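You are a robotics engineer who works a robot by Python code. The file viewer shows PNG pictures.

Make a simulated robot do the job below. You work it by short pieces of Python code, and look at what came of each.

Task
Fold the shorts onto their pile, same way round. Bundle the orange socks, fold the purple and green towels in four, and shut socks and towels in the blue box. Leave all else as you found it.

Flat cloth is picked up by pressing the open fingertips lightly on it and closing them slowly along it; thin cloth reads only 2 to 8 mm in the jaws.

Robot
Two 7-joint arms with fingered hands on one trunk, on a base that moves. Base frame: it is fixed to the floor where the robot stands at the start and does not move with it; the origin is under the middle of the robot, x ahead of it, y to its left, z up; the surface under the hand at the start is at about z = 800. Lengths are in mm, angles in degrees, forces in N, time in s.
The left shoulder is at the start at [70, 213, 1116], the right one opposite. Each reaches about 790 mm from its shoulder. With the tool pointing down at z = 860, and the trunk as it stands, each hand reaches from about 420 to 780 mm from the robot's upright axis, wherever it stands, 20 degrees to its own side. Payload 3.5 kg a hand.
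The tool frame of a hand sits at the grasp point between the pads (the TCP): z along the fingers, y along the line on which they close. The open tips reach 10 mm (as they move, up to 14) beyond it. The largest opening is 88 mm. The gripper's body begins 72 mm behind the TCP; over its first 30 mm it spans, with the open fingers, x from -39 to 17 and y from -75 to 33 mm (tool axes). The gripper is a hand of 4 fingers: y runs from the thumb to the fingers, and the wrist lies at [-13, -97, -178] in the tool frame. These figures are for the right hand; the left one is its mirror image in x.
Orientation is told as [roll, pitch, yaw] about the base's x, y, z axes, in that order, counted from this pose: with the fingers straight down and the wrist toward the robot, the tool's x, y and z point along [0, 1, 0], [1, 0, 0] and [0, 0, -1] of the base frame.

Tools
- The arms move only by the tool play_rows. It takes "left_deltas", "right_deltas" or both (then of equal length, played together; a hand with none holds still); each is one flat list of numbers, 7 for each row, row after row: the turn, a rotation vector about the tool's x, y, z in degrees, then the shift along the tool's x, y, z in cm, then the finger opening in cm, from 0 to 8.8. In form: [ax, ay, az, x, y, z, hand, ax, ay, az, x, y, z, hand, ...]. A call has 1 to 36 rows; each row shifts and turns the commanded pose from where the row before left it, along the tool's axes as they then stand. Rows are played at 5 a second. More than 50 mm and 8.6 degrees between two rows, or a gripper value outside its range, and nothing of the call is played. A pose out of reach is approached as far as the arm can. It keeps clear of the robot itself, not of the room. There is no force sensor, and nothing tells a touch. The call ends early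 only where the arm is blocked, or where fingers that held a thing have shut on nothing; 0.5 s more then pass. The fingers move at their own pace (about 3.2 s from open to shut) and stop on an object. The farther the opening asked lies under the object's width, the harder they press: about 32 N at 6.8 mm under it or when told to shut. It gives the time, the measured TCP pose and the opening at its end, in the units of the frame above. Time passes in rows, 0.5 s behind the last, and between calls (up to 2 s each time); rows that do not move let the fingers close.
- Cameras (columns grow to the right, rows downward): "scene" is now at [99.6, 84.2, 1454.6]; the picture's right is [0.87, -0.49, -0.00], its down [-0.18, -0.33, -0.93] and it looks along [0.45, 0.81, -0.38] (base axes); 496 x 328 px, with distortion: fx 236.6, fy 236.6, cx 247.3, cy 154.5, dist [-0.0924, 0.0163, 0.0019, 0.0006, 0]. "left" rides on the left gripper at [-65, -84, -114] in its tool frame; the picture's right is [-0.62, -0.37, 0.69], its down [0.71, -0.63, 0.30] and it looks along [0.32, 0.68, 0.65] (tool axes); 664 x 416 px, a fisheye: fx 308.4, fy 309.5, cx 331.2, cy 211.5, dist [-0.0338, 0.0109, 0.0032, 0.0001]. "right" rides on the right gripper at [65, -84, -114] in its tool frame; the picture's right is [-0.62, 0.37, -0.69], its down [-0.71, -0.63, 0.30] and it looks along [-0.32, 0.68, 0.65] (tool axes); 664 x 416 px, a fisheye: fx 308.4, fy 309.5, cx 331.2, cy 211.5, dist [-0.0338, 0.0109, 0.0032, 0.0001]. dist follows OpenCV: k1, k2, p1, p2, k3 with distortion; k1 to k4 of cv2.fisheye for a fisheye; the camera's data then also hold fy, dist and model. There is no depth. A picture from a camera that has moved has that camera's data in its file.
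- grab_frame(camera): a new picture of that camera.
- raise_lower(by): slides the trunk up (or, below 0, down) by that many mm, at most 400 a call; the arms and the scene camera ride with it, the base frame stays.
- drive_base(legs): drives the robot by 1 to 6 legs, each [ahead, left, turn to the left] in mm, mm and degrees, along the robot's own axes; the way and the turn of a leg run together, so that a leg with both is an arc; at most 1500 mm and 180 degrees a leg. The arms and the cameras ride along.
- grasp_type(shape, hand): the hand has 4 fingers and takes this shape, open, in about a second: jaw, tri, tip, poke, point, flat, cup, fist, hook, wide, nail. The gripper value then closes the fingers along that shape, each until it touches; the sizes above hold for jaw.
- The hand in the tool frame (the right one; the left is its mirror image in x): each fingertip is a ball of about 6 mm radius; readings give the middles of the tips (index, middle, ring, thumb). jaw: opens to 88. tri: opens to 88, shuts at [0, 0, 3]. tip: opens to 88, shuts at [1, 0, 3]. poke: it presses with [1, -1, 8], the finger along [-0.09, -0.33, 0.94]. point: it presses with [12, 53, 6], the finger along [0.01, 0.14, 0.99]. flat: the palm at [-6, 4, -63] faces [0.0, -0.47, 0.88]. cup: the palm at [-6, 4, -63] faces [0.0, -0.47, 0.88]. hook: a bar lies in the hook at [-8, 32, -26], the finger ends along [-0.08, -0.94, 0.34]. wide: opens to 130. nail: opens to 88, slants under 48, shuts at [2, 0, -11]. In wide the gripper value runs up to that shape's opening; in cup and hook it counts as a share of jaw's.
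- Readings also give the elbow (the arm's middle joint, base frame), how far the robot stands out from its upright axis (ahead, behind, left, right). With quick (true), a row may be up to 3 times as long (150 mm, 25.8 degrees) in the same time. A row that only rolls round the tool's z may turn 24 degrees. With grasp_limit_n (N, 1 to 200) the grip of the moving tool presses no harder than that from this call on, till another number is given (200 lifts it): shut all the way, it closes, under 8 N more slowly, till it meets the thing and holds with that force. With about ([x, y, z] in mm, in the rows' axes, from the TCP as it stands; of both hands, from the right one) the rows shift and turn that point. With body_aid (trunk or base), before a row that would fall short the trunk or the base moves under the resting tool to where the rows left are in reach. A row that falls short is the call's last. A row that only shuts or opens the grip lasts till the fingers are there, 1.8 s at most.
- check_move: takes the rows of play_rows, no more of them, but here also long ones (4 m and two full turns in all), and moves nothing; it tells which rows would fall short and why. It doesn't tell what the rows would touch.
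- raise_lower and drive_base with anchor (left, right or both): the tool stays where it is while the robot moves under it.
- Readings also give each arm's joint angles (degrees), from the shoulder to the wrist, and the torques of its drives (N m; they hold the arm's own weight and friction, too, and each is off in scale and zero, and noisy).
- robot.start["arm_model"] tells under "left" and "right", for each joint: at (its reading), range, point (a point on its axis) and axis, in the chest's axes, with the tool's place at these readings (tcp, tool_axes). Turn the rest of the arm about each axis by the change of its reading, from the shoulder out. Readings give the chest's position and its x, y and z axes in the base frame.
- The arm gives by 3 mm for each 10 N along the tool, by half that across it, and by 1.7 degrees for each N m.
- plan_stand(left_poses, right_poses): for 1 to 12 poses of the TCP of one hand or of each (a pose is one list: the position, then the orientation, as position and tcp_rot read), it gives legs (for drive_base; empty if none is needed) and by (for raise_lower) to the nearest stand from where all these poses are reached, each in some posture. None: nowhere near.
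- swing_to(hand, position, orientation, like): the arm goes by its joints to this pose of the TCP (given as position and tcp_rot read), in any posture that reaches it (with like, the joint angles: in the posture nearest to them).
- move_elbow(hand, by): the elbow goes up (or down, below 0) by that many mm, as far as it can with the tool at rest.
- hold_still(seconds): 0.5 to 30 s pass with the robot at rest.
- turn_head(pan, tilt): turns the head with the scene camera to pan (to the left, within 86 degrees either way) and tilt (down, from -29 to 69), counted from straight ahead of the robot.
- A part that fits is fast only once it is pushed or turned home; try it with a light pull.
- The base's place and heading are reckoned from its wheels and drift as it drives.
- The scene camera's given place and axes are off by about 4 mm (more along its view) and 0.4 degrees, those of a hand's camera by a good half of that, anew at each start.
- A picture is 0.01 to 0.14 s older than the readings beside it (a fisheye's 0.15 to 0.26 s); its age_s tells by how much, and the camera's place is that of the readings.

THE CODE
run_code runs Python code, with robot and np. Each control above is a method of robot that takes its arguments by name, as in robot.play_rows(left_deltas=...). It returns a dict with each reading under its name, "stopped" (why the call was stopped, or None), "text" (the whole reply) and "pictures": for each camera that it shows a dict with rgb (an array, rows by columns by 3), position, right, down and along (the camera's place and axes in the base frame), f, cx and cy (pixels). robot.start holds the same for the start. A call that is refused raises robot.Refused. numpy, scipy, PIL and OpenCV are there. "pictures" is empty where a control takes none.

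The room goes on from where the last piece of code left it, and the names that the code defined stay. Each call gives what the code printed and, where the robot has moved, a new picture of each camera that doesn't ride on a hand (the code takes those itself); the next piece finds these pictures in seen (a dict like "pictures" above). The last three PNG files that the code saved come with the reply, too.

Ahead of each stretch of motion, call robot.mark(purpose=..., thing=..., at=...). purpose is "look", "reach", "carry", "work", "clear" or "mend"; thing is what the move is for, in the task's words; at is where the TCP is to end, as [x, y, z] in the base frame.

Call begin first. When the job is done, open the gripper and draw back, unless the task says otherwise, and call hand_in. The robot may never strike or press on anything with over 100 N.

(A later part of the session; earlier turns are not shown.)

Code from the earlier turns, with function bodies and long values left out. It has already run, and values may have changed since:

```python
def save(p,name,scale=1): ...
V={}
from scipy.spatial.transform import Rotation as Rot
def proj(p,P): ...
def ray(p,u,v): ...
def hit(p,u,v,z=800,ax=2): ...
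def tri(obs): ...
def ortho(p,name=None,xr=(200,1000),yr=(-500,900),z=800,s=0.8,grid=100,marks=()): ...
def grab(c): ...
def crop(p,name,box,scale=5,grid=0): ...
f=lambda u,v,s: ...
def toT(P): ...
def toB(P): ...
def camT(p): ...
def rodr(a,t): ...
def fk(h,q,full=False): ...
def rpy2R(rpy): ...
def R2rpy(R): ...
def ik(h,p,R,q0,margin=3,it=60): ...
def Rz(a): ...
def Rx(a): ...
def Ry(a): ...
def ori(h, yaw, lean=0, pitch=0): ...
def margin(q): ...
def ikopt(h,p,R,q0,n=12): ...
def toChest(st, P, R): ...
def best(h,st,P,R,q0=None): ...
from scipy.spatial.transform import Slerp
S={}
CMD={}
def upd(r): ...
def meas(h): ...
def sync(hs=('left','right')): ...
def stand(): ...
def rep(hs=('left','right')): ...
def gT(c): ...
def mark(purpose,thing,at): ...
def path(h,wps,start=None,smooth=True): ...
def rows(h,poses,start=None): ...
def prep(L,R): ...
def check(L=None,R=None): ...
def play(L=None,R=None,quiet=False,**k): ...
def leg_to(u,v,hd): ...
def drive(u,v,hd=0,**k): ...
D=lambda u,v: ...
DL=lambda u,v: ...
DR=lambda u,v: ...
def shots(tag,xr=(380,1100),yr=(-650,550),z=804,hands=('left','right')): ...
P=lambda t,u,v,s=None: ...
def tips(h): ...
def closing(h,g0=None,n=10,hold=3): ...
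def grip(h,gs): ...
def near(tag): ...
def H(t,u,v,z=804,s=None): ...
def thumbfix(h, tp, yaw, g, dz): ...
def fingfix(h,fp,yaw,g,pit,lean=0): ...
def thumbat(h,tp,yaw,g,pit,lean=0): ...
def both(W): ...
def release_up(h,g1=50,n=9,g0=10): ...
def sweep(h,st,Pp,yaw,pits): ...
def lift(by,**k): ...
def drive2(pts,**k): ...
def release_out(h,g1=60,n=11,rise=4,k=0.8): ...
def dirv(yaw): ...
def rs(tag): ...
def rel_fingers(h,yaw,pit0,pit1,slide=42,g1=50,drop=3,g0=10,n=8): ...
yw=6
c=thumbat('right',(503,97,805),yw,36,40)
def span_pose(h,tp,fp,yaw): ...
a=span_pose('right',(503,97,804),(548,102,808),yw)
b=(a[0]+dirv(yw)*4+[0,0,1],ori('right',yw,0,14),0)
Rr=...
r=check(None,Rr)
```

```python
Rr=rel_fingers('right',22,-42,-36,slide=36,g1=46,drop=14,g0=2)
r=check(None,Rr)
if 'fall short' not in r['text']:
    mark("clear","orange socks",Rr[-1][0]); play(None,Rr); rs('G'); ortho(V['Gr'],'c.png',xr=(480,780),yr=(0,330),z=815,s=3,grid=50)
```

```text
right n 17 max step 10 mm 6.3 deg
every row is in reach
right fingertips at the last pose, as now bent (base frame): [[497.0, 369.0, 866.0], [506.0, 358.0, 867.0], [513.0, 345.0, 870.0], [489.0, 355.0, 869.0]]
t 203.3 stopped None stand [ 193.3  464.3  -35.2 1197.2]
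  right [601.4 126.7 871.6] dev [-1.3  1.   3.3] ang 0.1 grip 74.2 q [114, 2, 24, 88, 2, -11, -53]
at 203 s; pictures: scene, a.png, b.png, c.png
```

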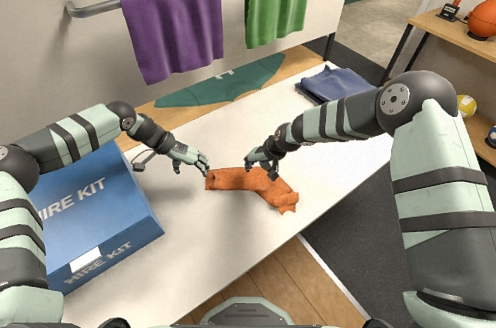

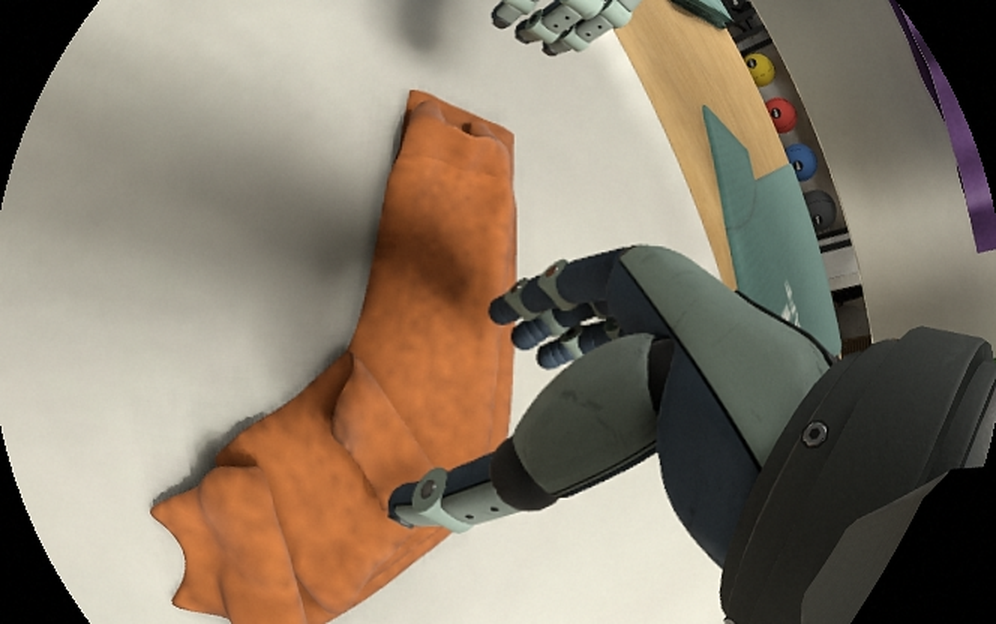

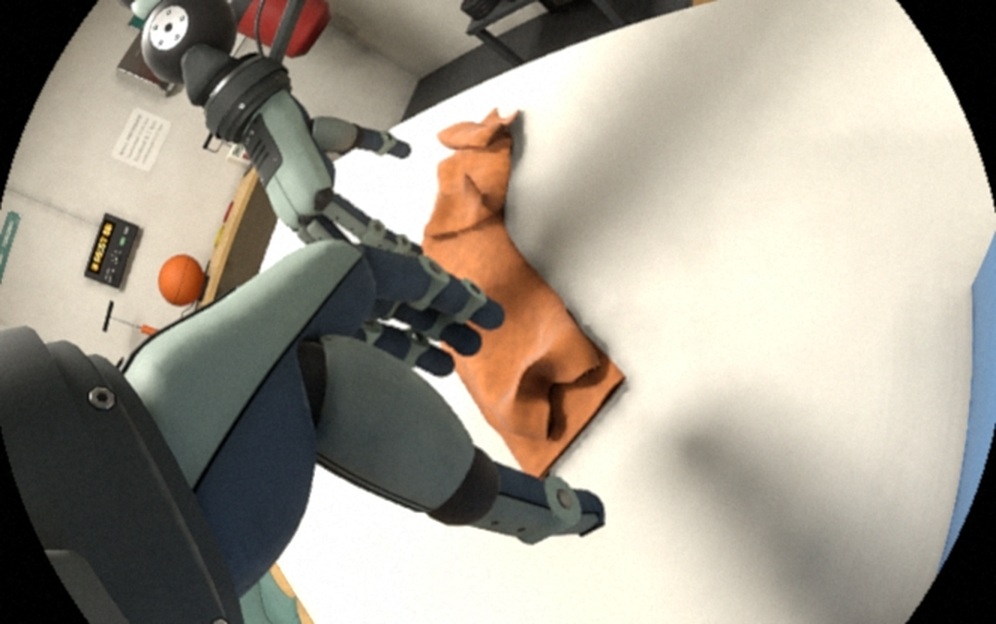

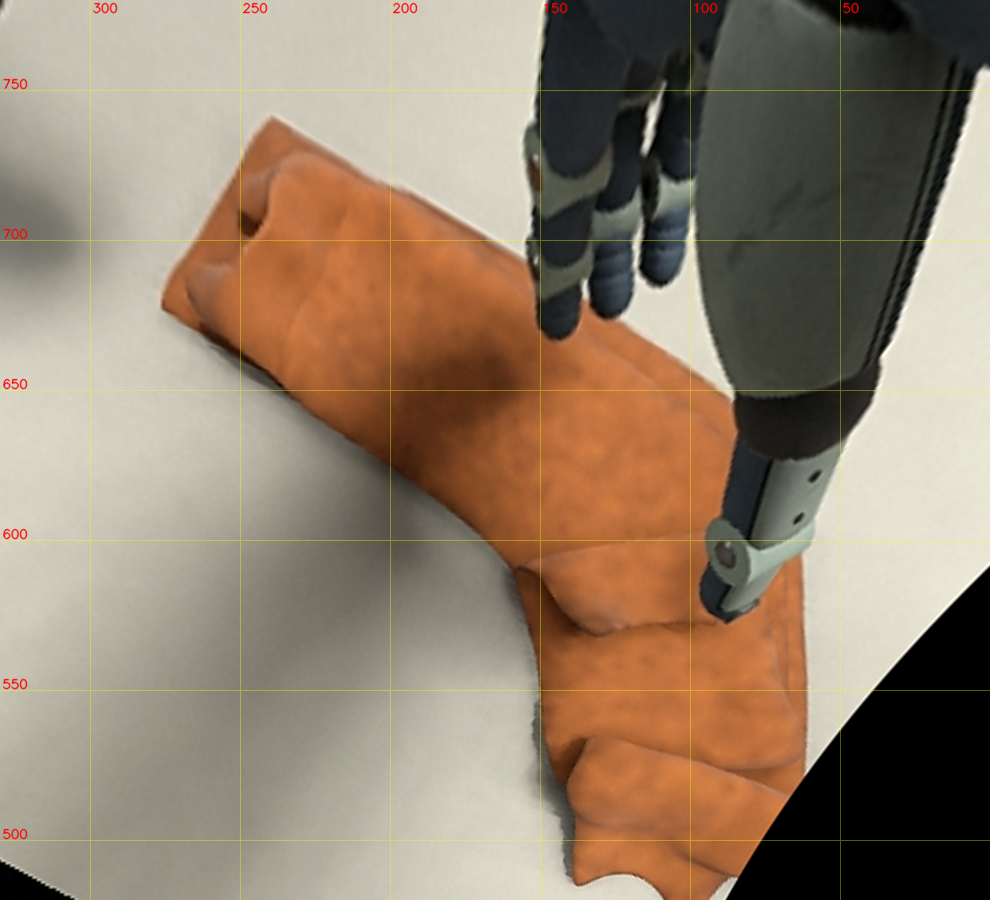

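```python
def gait(h,o,yaw,keys):
    """keys: (rows, s_thumb, z_thumb, s_finger, z_finger) in the rolling plane through o"""
    d=dirv(yaw); o=np.array([o[0],o[1],0.]); out=[]
    p,R,g=CMD[h]; g=max(g,GAP); t=p+R@np.array([0,-(g+12)/2,2.5]); f_=p+R@np.array([0,(g+12)/2,2.5])
    y0=np.degrees(np.arctan2(-R[0,0],R[1,0])); first=True
    for n,st,zt,sf,zf in keys:
        t1=o+d*st+[0,0,zt]; f1=o+d*sf+[0,0,zf]
        for i in range(1,n+1):
            a=i/n; tt=t+(t1-t)*a; ff=f_+(f1-f_)*a; yy=y0+(yaw-y0)*a if first else yaw
            out.append(span_pose(h,tt,ff,yy))
        t,f_=t1,f1; first=False
    return out
GAP=0
ortho(V['Gr'],'a.png',xr=(430,680),yr=(0,250),z=803,s=3,grid=50)
yw=6; o=(515,106)
Rr=path('right',[(7,*span_pose('right',(474,102,838),(552,110,842),yw)),(4,*span_pose('right',(474,102,802.5),(552,110,803),yw))])
r=check(None,Rr)
mark("reach","orange socks",Rr[-1][0]); play(None,Rr)
mark("work","orange socks",Rr[-1][0])
try: play(None,grip('right',[50,35,20,0,0]),grasp_limit_n=9)
except RuntimeError: pass
print(S['right_fingertips']); rs('G')
```

```text
right n 11 max step 20 mm 3.1 deg
every row is in reach
right fingertips at the last pose, as now bent (base frame): [[458.0, 334.0, 805.0], [465.0, 321.0, 806.0], [473.0, 310.0, 808.0], [385.0, 286.0, 805.0]]
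t 205.9 stopped None stand [ 193.3  464.3  -35.3 1196.9]
  right [512.2 106.9 811.1] dev [-0.8  0.9  5.9] ang 0.6 grip 68.2 q [107, 20, 18, 110, -10, 24, -62]
t 211.1 stopped None stand [ 193.2  464.3  -35.2 1196.8]
  right [513.7 107.5 812.5] dev [0.7 1.6 7.3] ang 0.6 grip 0.7 q [107, 20, 18, 110, -10, 23, -62]
[[5.1, 7.7, 4.8], [-10.0, 7.5, 2.5], [-22.8, 1.8, 1.4], [-0.1, -8.7, 3.0]]
at 211 s; pictures: scene, a.png, b.png
```

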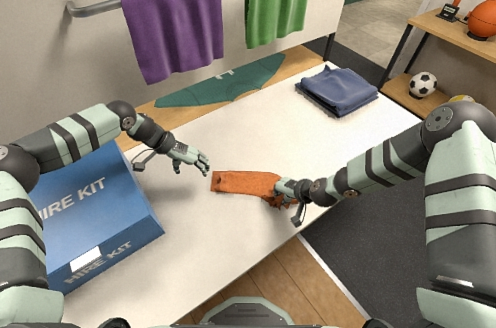

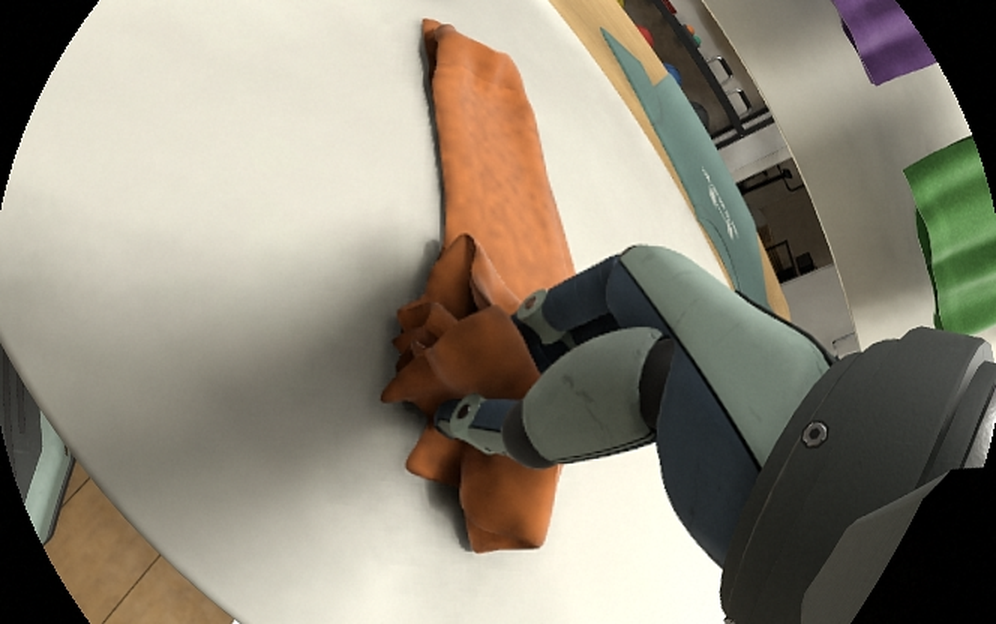

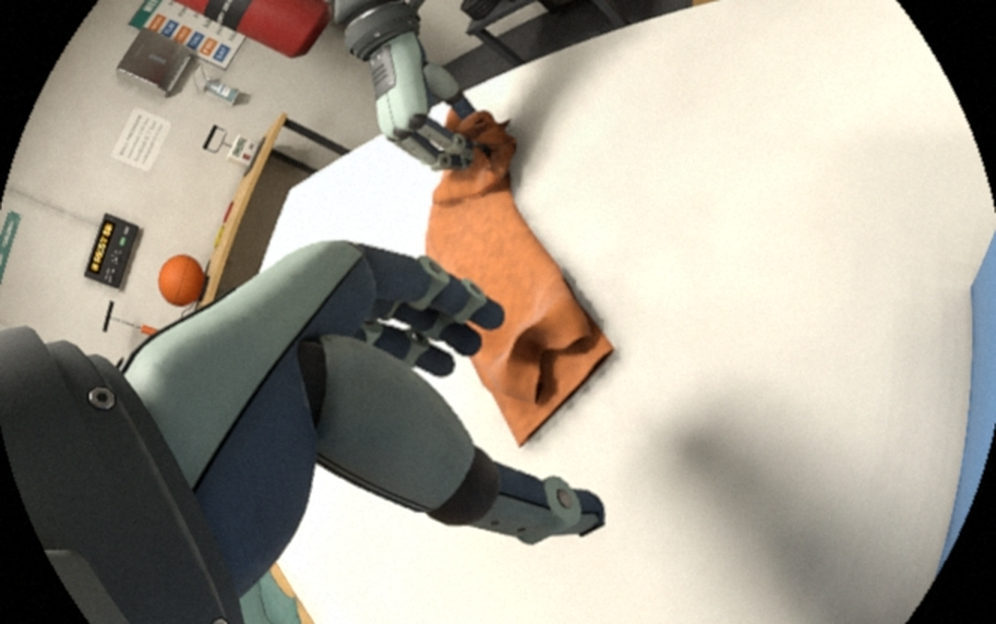

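```python
yw=10; d=dirv(yw); b=np.array([514,107,0.])
Rr=path('right',[(2,b+[0,0,814],None,0),(3,b+d*-2+[0,0,828],ori('right',8,0,-14),0),(4,b+d*10+[0,0,838],ori('right',yw,0,-38),0),(4,b+d*32+[0,0,827],ori('right',yw,0,-58),0)])
r=check(None,Rr); assert 'fall short' not in r['text']
mark("work","orange socks",Rr[-1][0]); play(None,Rr)
GAP=4; o=(b+d*32)[:2]
Rr=gait('right',o,yw,[(5,-6,824,20,814),(7,-4,809,52,815),(4,-4,809,52,842)])
r=check(None,Rr); assert 'fall short' not in r['text']
play(None,Rr); print(S['right_fingertips']); rs('G'); crop(V['G'],'c.png',(220,130,360,240),6)
```

```text
right n 13 max step 8 mm 6.0 deg
every row is in reach
right fingertips at the last pose, as now bent (base frame): [[448.0, 332.0, 821.0], [457.0, 320.0, 822.0], [463.0, 308.0, 828.0], [444.0, 323.0, 836.0]]
t 214.3 stopped None stand [ 193.3  464.3  -35.2 1196.6]
  right [545.2 113.7 829.7] dev [-0.3  1.2  2.7] ang 0.3 grip 0.0 q [93, -23, 5, 45, 27, -64, -44]
right n 16 max step 3 mm 15.6 deg
every row is in reach
right fingertips at the last pose, as now bent (base frame): [[473.0, 349.0, 831.0], [481.0, 336.0, 832.0], [483.0, 322.0, 831.0], [463.0, 337.0, 823.0]]
Traceback (most recent call last):
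  File "code78", line 9, in <module>
    play(None,Rr); print(S['right_fingertips']); rs('G'); crop(V['G'],'c.png',(220,130,360,240),6)
    ~~~~^^^^^^^^^
  File "code10", line 55, in play
    if not k.get('quick'): assert np.linalg.norm(a[:,3:6],axis=1).max()<5 and np.linalg.norm(a[:,:3],axis=1).max()<8.6,(h,np.linalg.norm(a[:,3:6],axis=1).max(),np.linalg.norm(a[:,:3],axis=1).max())
                                  ^^^^^^^^^^^^^^^^^^^^^^^^^^^^^^^^^^^^^^^^^^^^^^^^^^^^^^^^^^^^^^^^^^^^^^^^^^^^^^^^^^^^
AssertionError: ('right', np.float64(0.33341264577328505), np.float64(15.578474987632863))
at 214 s; pictures: scene
```

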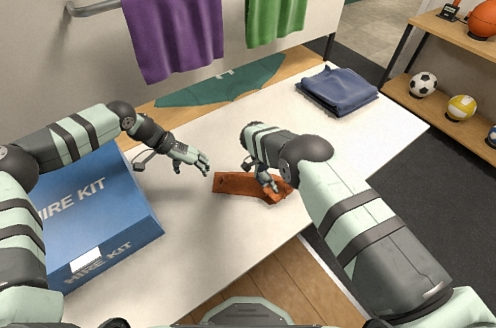

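```python
def gait(h,o,yaw,keys,start=None,gap=None):
    """keys: (s_thumb, z_thumb, s_finger, z_finger) in the rolling plane through o"""
    d=dirv(yaw); o=np.array([o[0],o[1],0.]); out=[]
    p,R,g=start or CMD[h]; g=max(g,GAP if gap is None else gap)
    for st,zt,sf,zf in keys:
        p1,R1,g1=span_pose(h,o+d*st+[0,0,zt],o+d*sf+[0,0,zf],yaw)
        tip=lambda p,R,g,k:p+R@np.array([0,k*(g+12)/2,2.5])
        mv={k:np.linalg.norm(tip(p1,R1,g1,k)-tip(p,R,g,k)) for k in(-1,1)}; k=min(mv,key=mv.get)
        ang=np.degrees(Rot.from_matrix(R.T@R1).magnitude())
        n=int(max(2,np.ceil(ang/7.5),np.ceil(abs(g1-g)/5.2),np.ceil(max(mv.values())/14)))
        sl=Slerp([0,1],Rot.from_matrix([R,R1])); a0,a1=tip(p,R,g,k),tip(p1,R1,g1,k)
        for i in range(1,n+1):
            a=i/n; Ri=sl(a).as_matrix(); gi=g+(g1-g)*a
            out.append((a0+(a1-a0)*a-Ri@np.array([0,k*(gi+12)/2,2.5]),Ri,gi))
        p,R,g=p1,R1,g1
    return out
def go(L=None,R=None,**k):
    r=robot.check_move(**{h+'_deltas':[float(x) for x in rows(h,ps)[:36].ravel()] for h,ps in prep(L,R)[0].items()})
    if 'fall short' in r['text'] or 'every row' not in r['text']: print(r['text'][:700]); raise RuntimeError('out of reach')
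    return play(L,R,**k)
Rr=gait('right',o,yw,[(-6,826,18,813),(-4,808,52,815),(-4,808,52,842)])
go(None,Rr); print(S['right_fingertips']); rs('G'); crop(V['G'],'c.png',(220,130,360,240),6)
```

```text
t 217.9 stopped None stand [ 193.3  464.3  -35.2 1197.3]
  right [566.8 117.  830.3] dev [-1.1  0.5  3.2] ang 0.2 grip 50.9 q [88, 27, 21, 99, -52, 23, -93]
[[4.7, 32.8, 3.0], [-9.0, 33.2, 3.1], [-22.7, 33.2, -0.5], [0.0, -32.7, 2.6]]
at 218 s; pictures: scene, a.png, b.png, c.png
```

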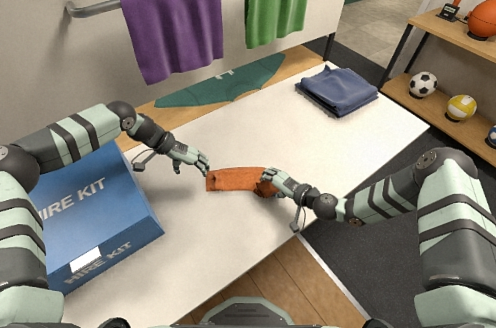

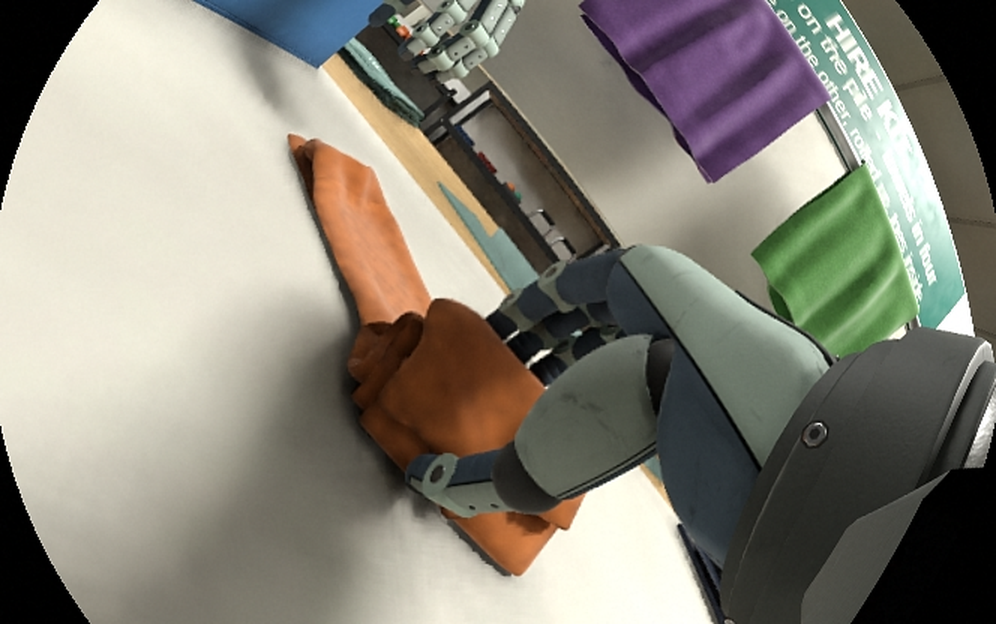

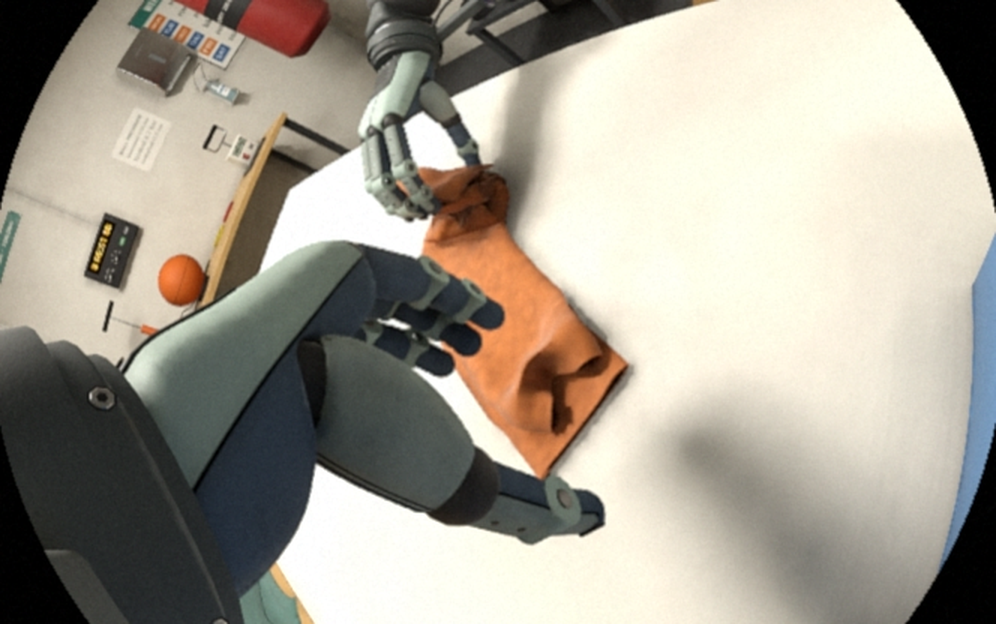

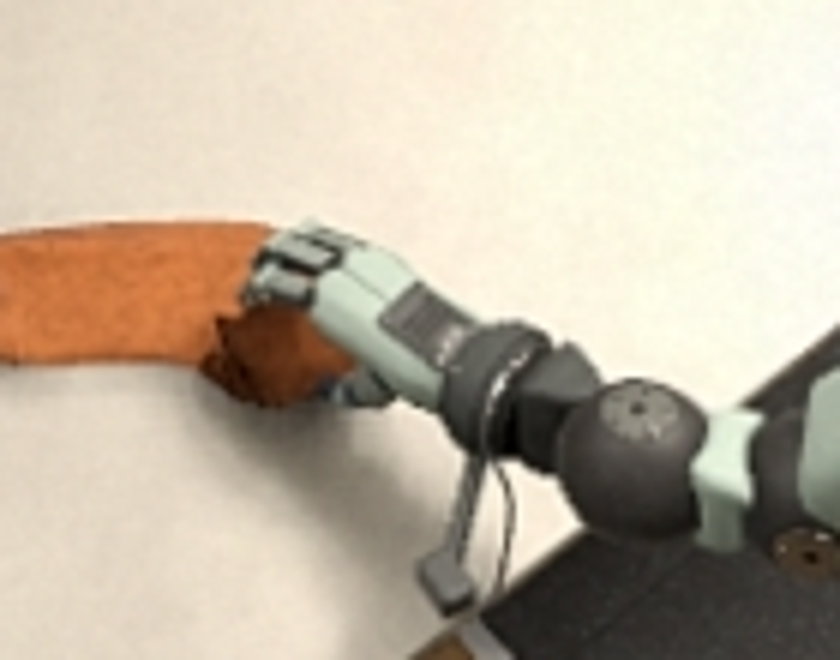

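```python
Rr=gait('right',o,yw,[(-8,804,46,855),(-8,803,30,846),(-8,802,34,818)])
mark("work","orange socks",Rr[-1][0]); go(None,Rr); rs('G'); crop(V['G'],'c.png',(220,130,360,240),6)
```

```text
t 220.6 stopped None stand [ 193.3  464.3  -35.2 1196.3]
  right [555.6 114.7 815.4] dev [-1.8  0.1  3.1] ang 0.2 grip 26.3 q [93, 28, 23, 103, -35, 23, -87]
at 221 s; pictures: scene, a.png, b.png, c.png
```

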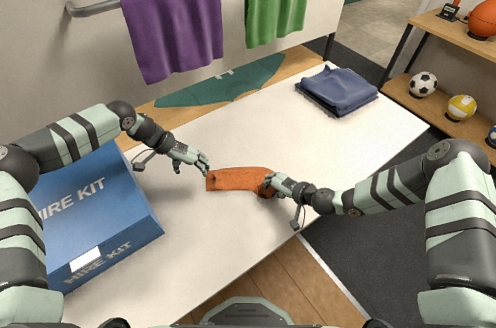

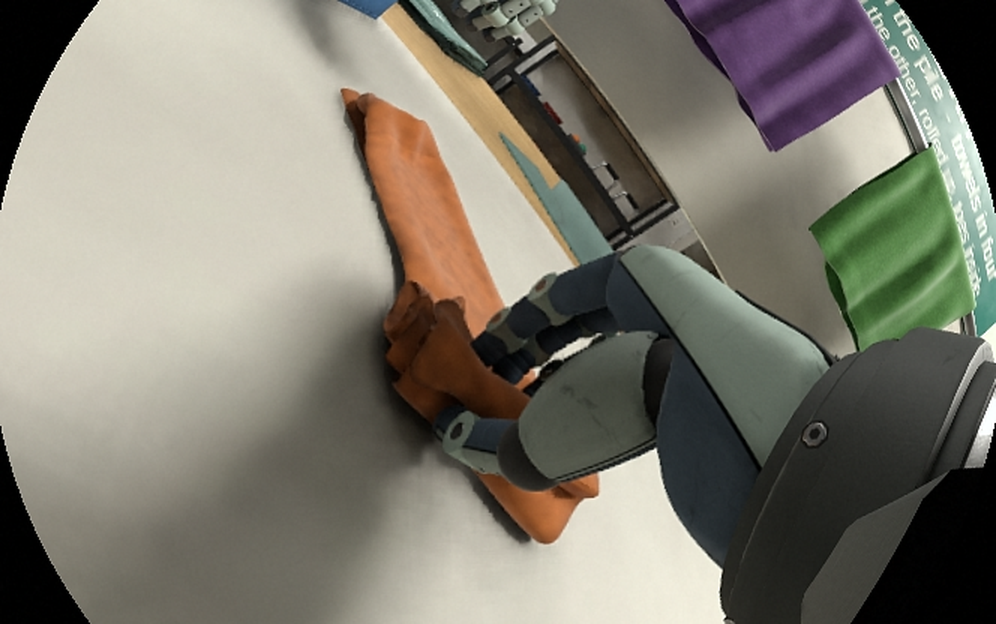

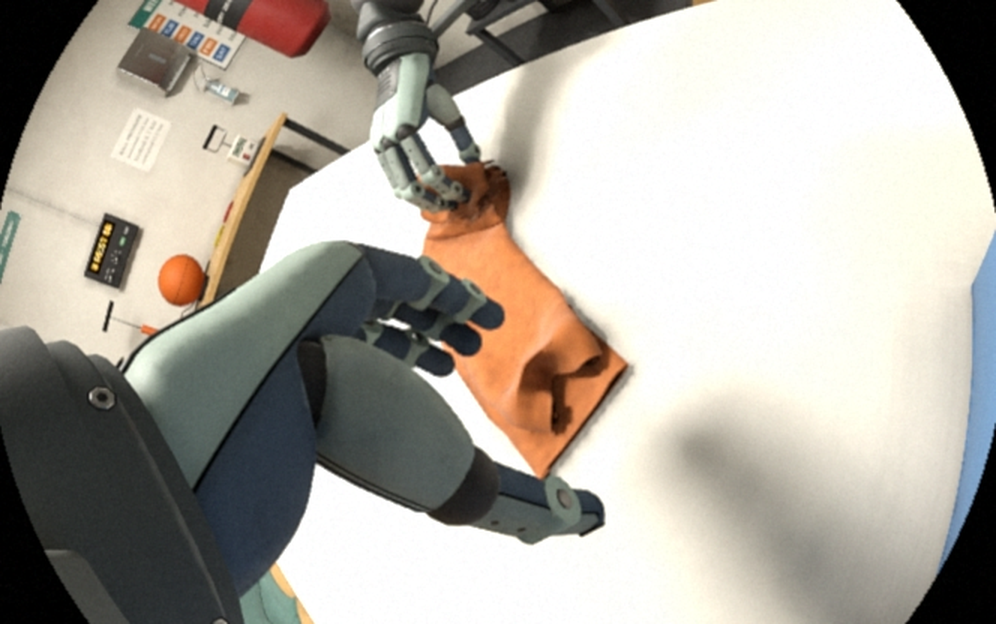

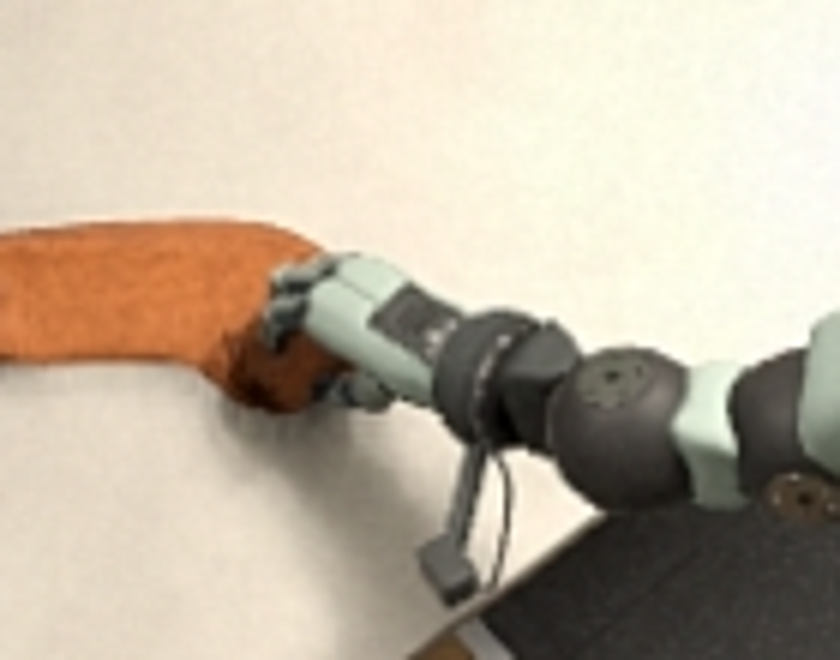

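```python
Rr=gait('right',o,yw,[(-6,802,34,809),(14,802,32,810)],gap=26); Rr+=[(Rr[-1][0],Rr[-1][1],0.)]*2
mark("work","orange socks",Rr[-1][0])
try: go(None,Rr,grasp_limit_n=9)
except RuntimeError as e: print(e)
print(S['right_fingertips']); rs('G')
p=CMD['right'][0]; print(p)
def flip(h,p,y0,y1,pit0,back,adv,zt=842,ze=830,pit1=-56):
    b=np.array([p[0],p[1],0.])-dirv(y0)*back; ym=(y0+y1)/2
    W=[(4,b+[0,0,p[2]+12],ori(h,y0,0,pit0-14),0),(5,b+dirv(ym)*adv*.3+[0,0,zt],ori(h,ym,0,(pit0-14+pit1)/2),0),(5,b+dirv(ym)*adv+[0,0,ze],ori(h,y1,0,pit1),0)]
    return path(h,W)
Rr=flip('right',p,10,38,28,48,42); check(None,Rr)
```

```text
t 223.3 stopped None stand [ 193.3  464.3  -35.2 1196.5]
  right [565.8 117.1 813.5] dev [-1.2  0.8  5.3] ang 0.2 grip 14.6 q [88, 28, 24, 99, -43, 22, -90]
[[4.5, 11.1, 3.3], [-9.6, 13.5, 2.0], [-23.0, 11.2, 1.6], [1.6, -7.1, 0.7]]
[567.  116.4 808.2]
right n 14 max step 17 mm 7.5 deg
every row is in reach
right fingertips at the last pose, as now bent (base frame): [[454.0, 350.0, 821.0], [467.0, 345.0, 821.0], [479.0, 337.0, 824.0], [453.0, 340.0, 838.0]]
at 224 s; pictures: scene, a.png, b.png
```

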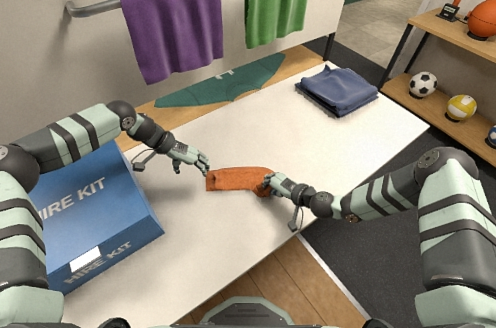

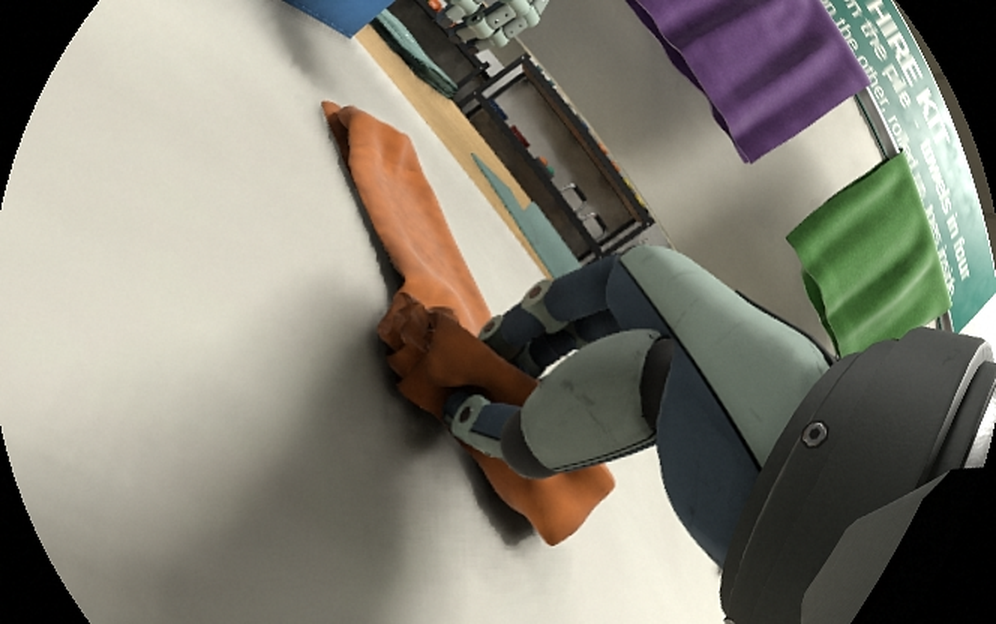

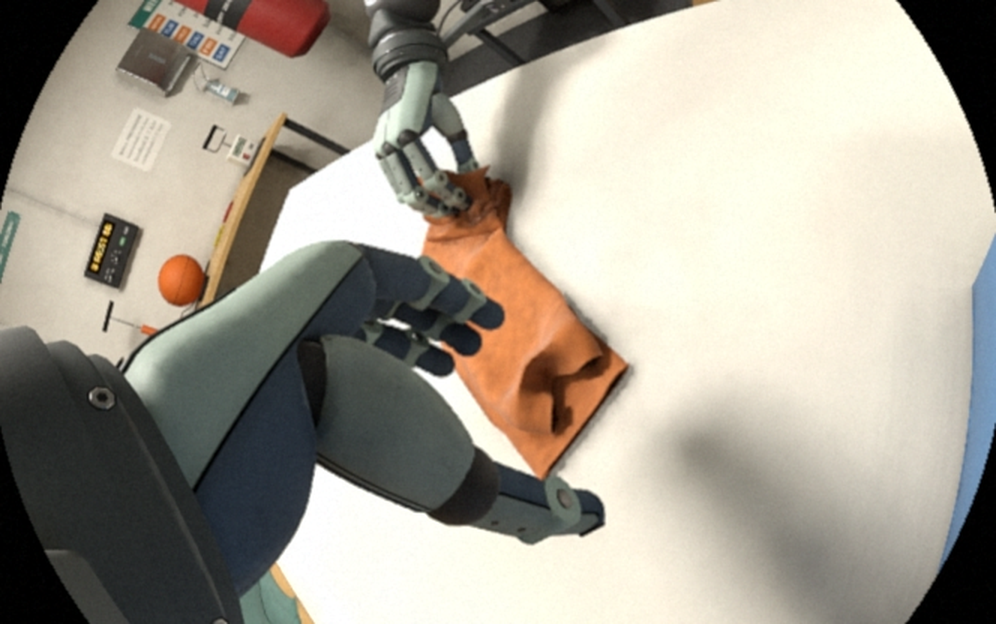

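```python
mark("work","orange socks",Rr[-1][0]); go(None,Rr); print(S['right_fingertips']); rs('G'); crop(V['G'],'c.png',(220,130,360,240),6)
```

```text
t 227.8 stopped None stand [ 193.3  464.3  -35.2 1196.8]
  right [556.3 125.1 833.4] dev [-1.9 -0.   3.4] ang 2.4 grip 12.1 q [96, -24, 22, 52, 48, -46, -80]
[[5.1, 10.1, 3.3], [-9.2, 10.4, 2.8], [-23.7, 7.7, 0.7], [1.6, -7.1, 0.7]]
at 228 s; pictures: scene, a.png, b.png, c.png
```

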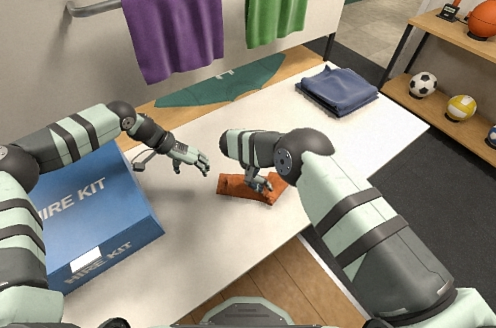

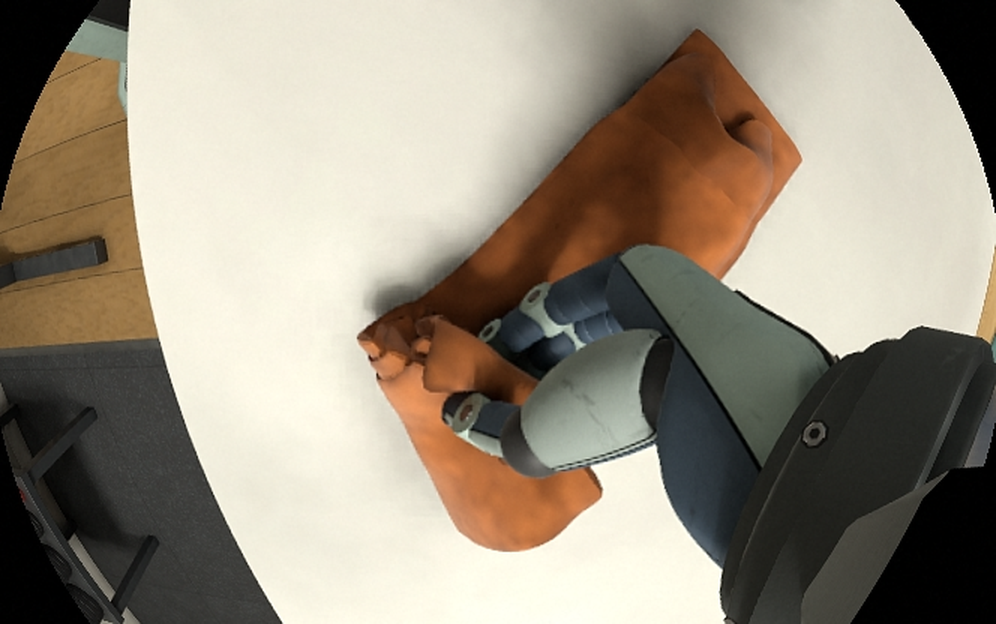

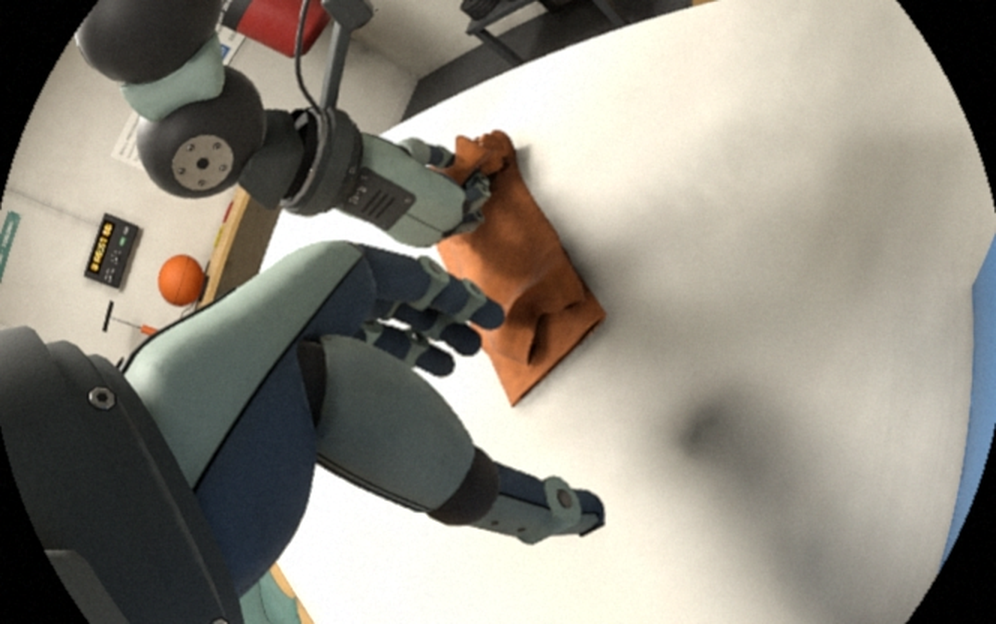

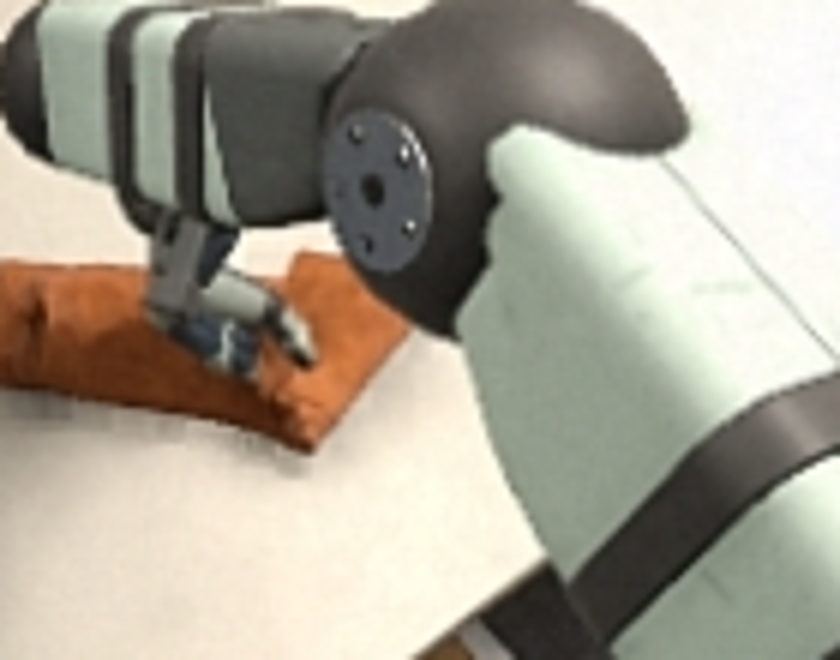

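```python
ortho(V['Gr'],'c.png',xr=(460,760),yr=(0,330),z=815,s=2.6,grid=50,marks=tips('right'))
yw=44; o=(557,125)
Rr=gait('right',o,yw,[(2,828,26,812),(12,813,64,814),(12,813,62,846)],gap=6)
mark("work","orange socks",Rr[-1][0]); go(None,Rr); print(S['right_fingertips']); rs('G')
```

```text
t 231.2 stopped None stand [ 193.3  464.3  -35.2 1197.1]
  right [580.3 148.4 838. ] dev [-2.3 -1.4  6.4] ang 2.7 grip 47.9 q [75, 36, 52, 81, -26, -28, -106]
[[5.5, 30.3, 4.2], [-9.9, 28.1, 4.6], [-22.8, 29.8, -0.1], [1.1, -32.4, 2.1]]
at 231 s; pictures: scene, c.png, a.png, b.png
```

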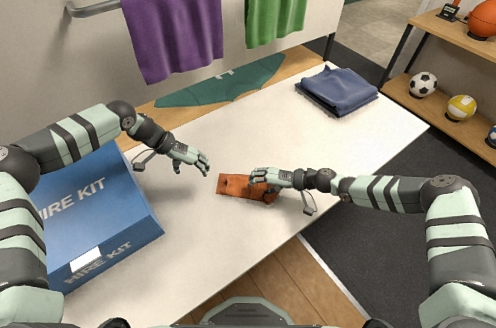

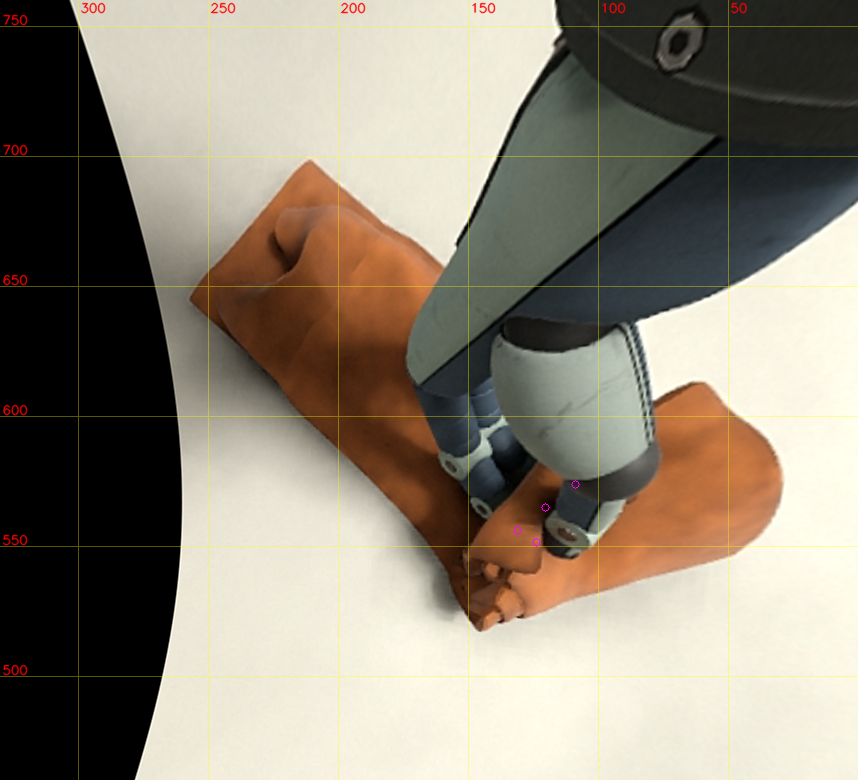

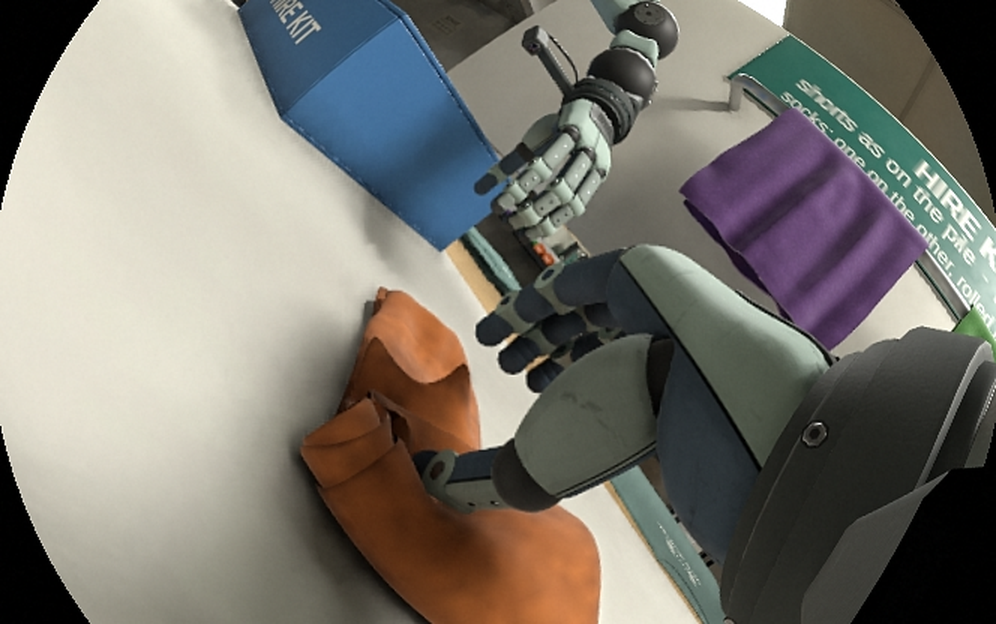

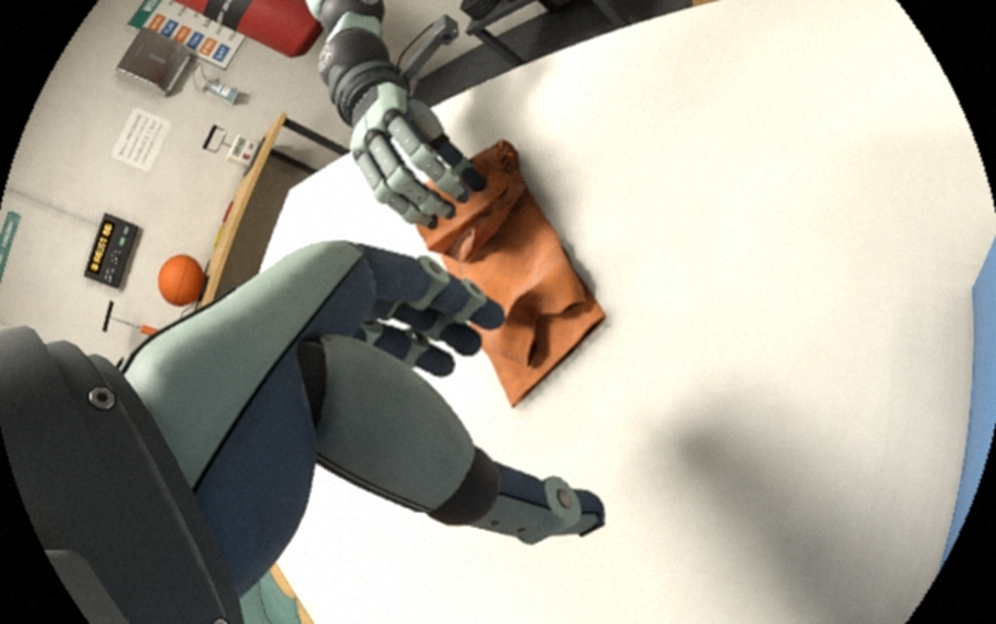

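```python
p,R=meas('right'); CMD['right'][1]=R; CMD['right'][0]=p-[0,0,3]
yw=47; o=(559,122)
Rr=gait('right',o,yw,[(12,815,42,847),(11,815,30,814),(0,840,30,814),(-44,836,30,814),(-44,803,30,814)],gap=6)
mark("work","orange socks",Rr[-1][0]); go(None,Rr); print(S['right_fingertips']); rs('G'); ortho(V['G'],'c.png',xr=(460,760),yr=(0,330),z=815,s=2.6,grid=50,marks=tips('right'))
```

```text
t 237.6 stopped None stand [ 193.3  464.3  -35.2 1197.3]
  right [553.4 116.9 813.3] dev [-0.6  0.4  2.3] ang 0.4 grip 61.7 q [93, 29, 39, 86, -4, -22, -103]
[[4.3, 38.0, 3.2], [-9.8, 36.2, 2.9], [-23.5, 36.7, -0.1], [0.0, -38.2, 1.9]]
at 238 s; pictures: scene, a.png, b.png, c.png
```

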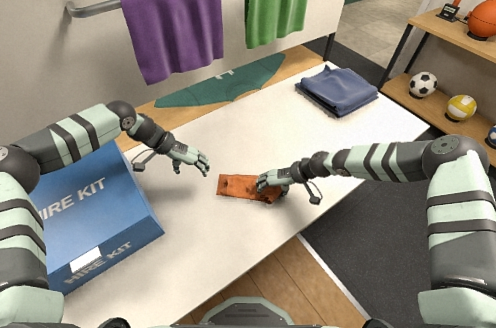

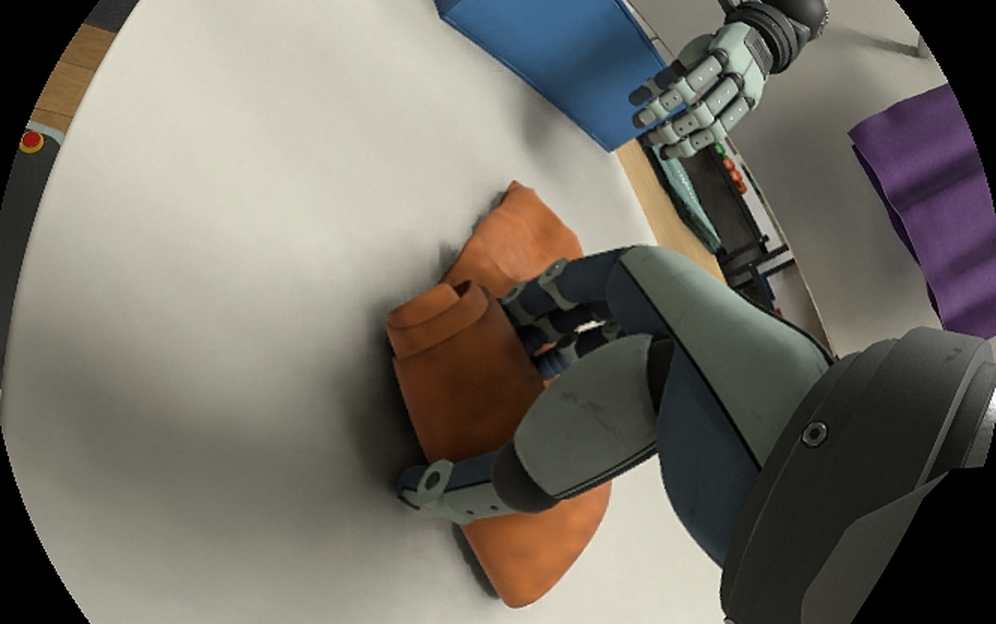

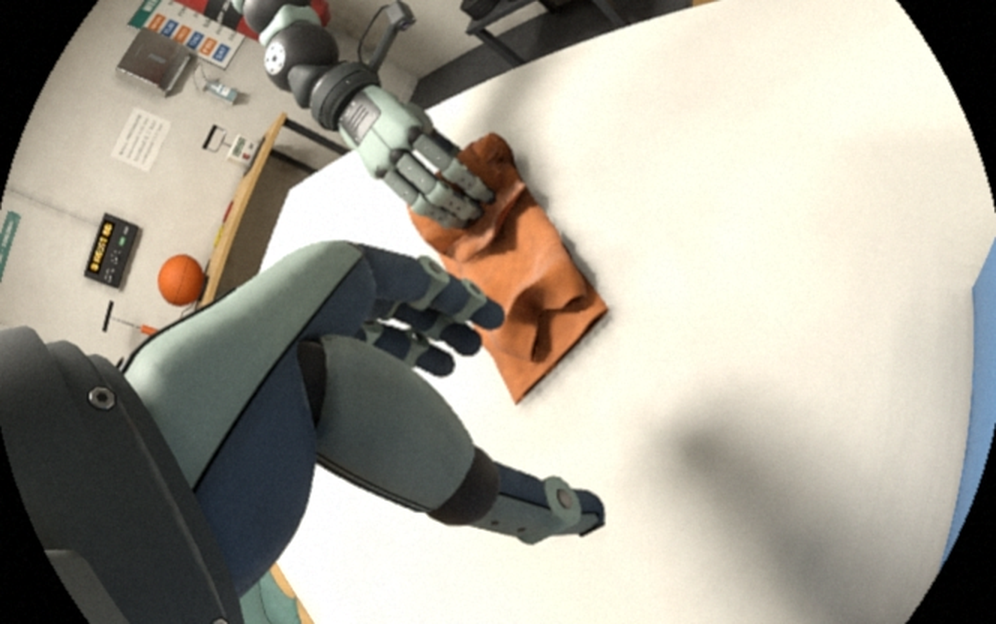

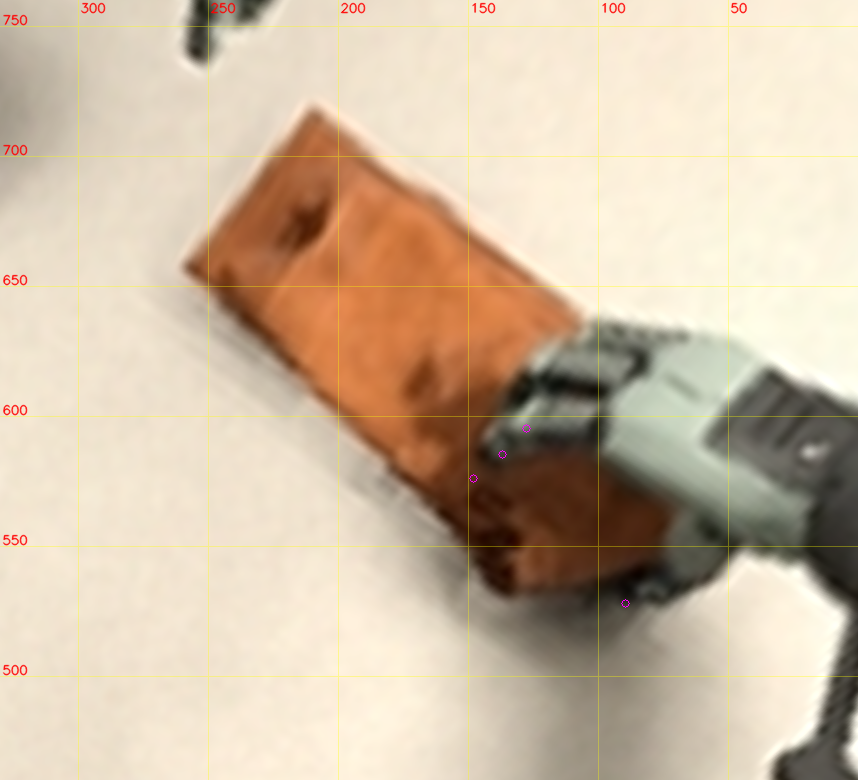

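```python
yw=47; o=(566,116)
Rr=gait('right',o,yw,[(-40,803,38,830),(-28,803,22,852),(-22,802,12,834),(-12,802,14,816)],gap=6); Rr+=[(Rr[-1][0],Rr[-1][1],0.)]*2
mark("work","orange socks",Rr[-1][0])
try: go(None,Rr,grasp_limit_n=7)
except RuntimeError as e: print(e)
print(S['right_fingertips']); rs('G'); ortho(V['G'],'c.png',xr=(460,760),yr=(0,330),z=815,s=2.6,grid=50,marks=tips('right'))
```

```text
t 241.9 stopped None stand [ 193.3  464.3  -35.2 1197.2]
  right [565.5 116.2 813.6] dev [-0.3  0.4  2.4] ang 0.5 grip 17.5 q [77, 34, 49, 73, -23, -36, -105]
[[5.1, 14.7, 2.7], [-9.2, 14.2, 2.6], [-23.5, 12.2, 1.3], [-0.7, -12.0, 2.0]]
at 242 s; pictures: scene, a.png, b.png, c.png
```

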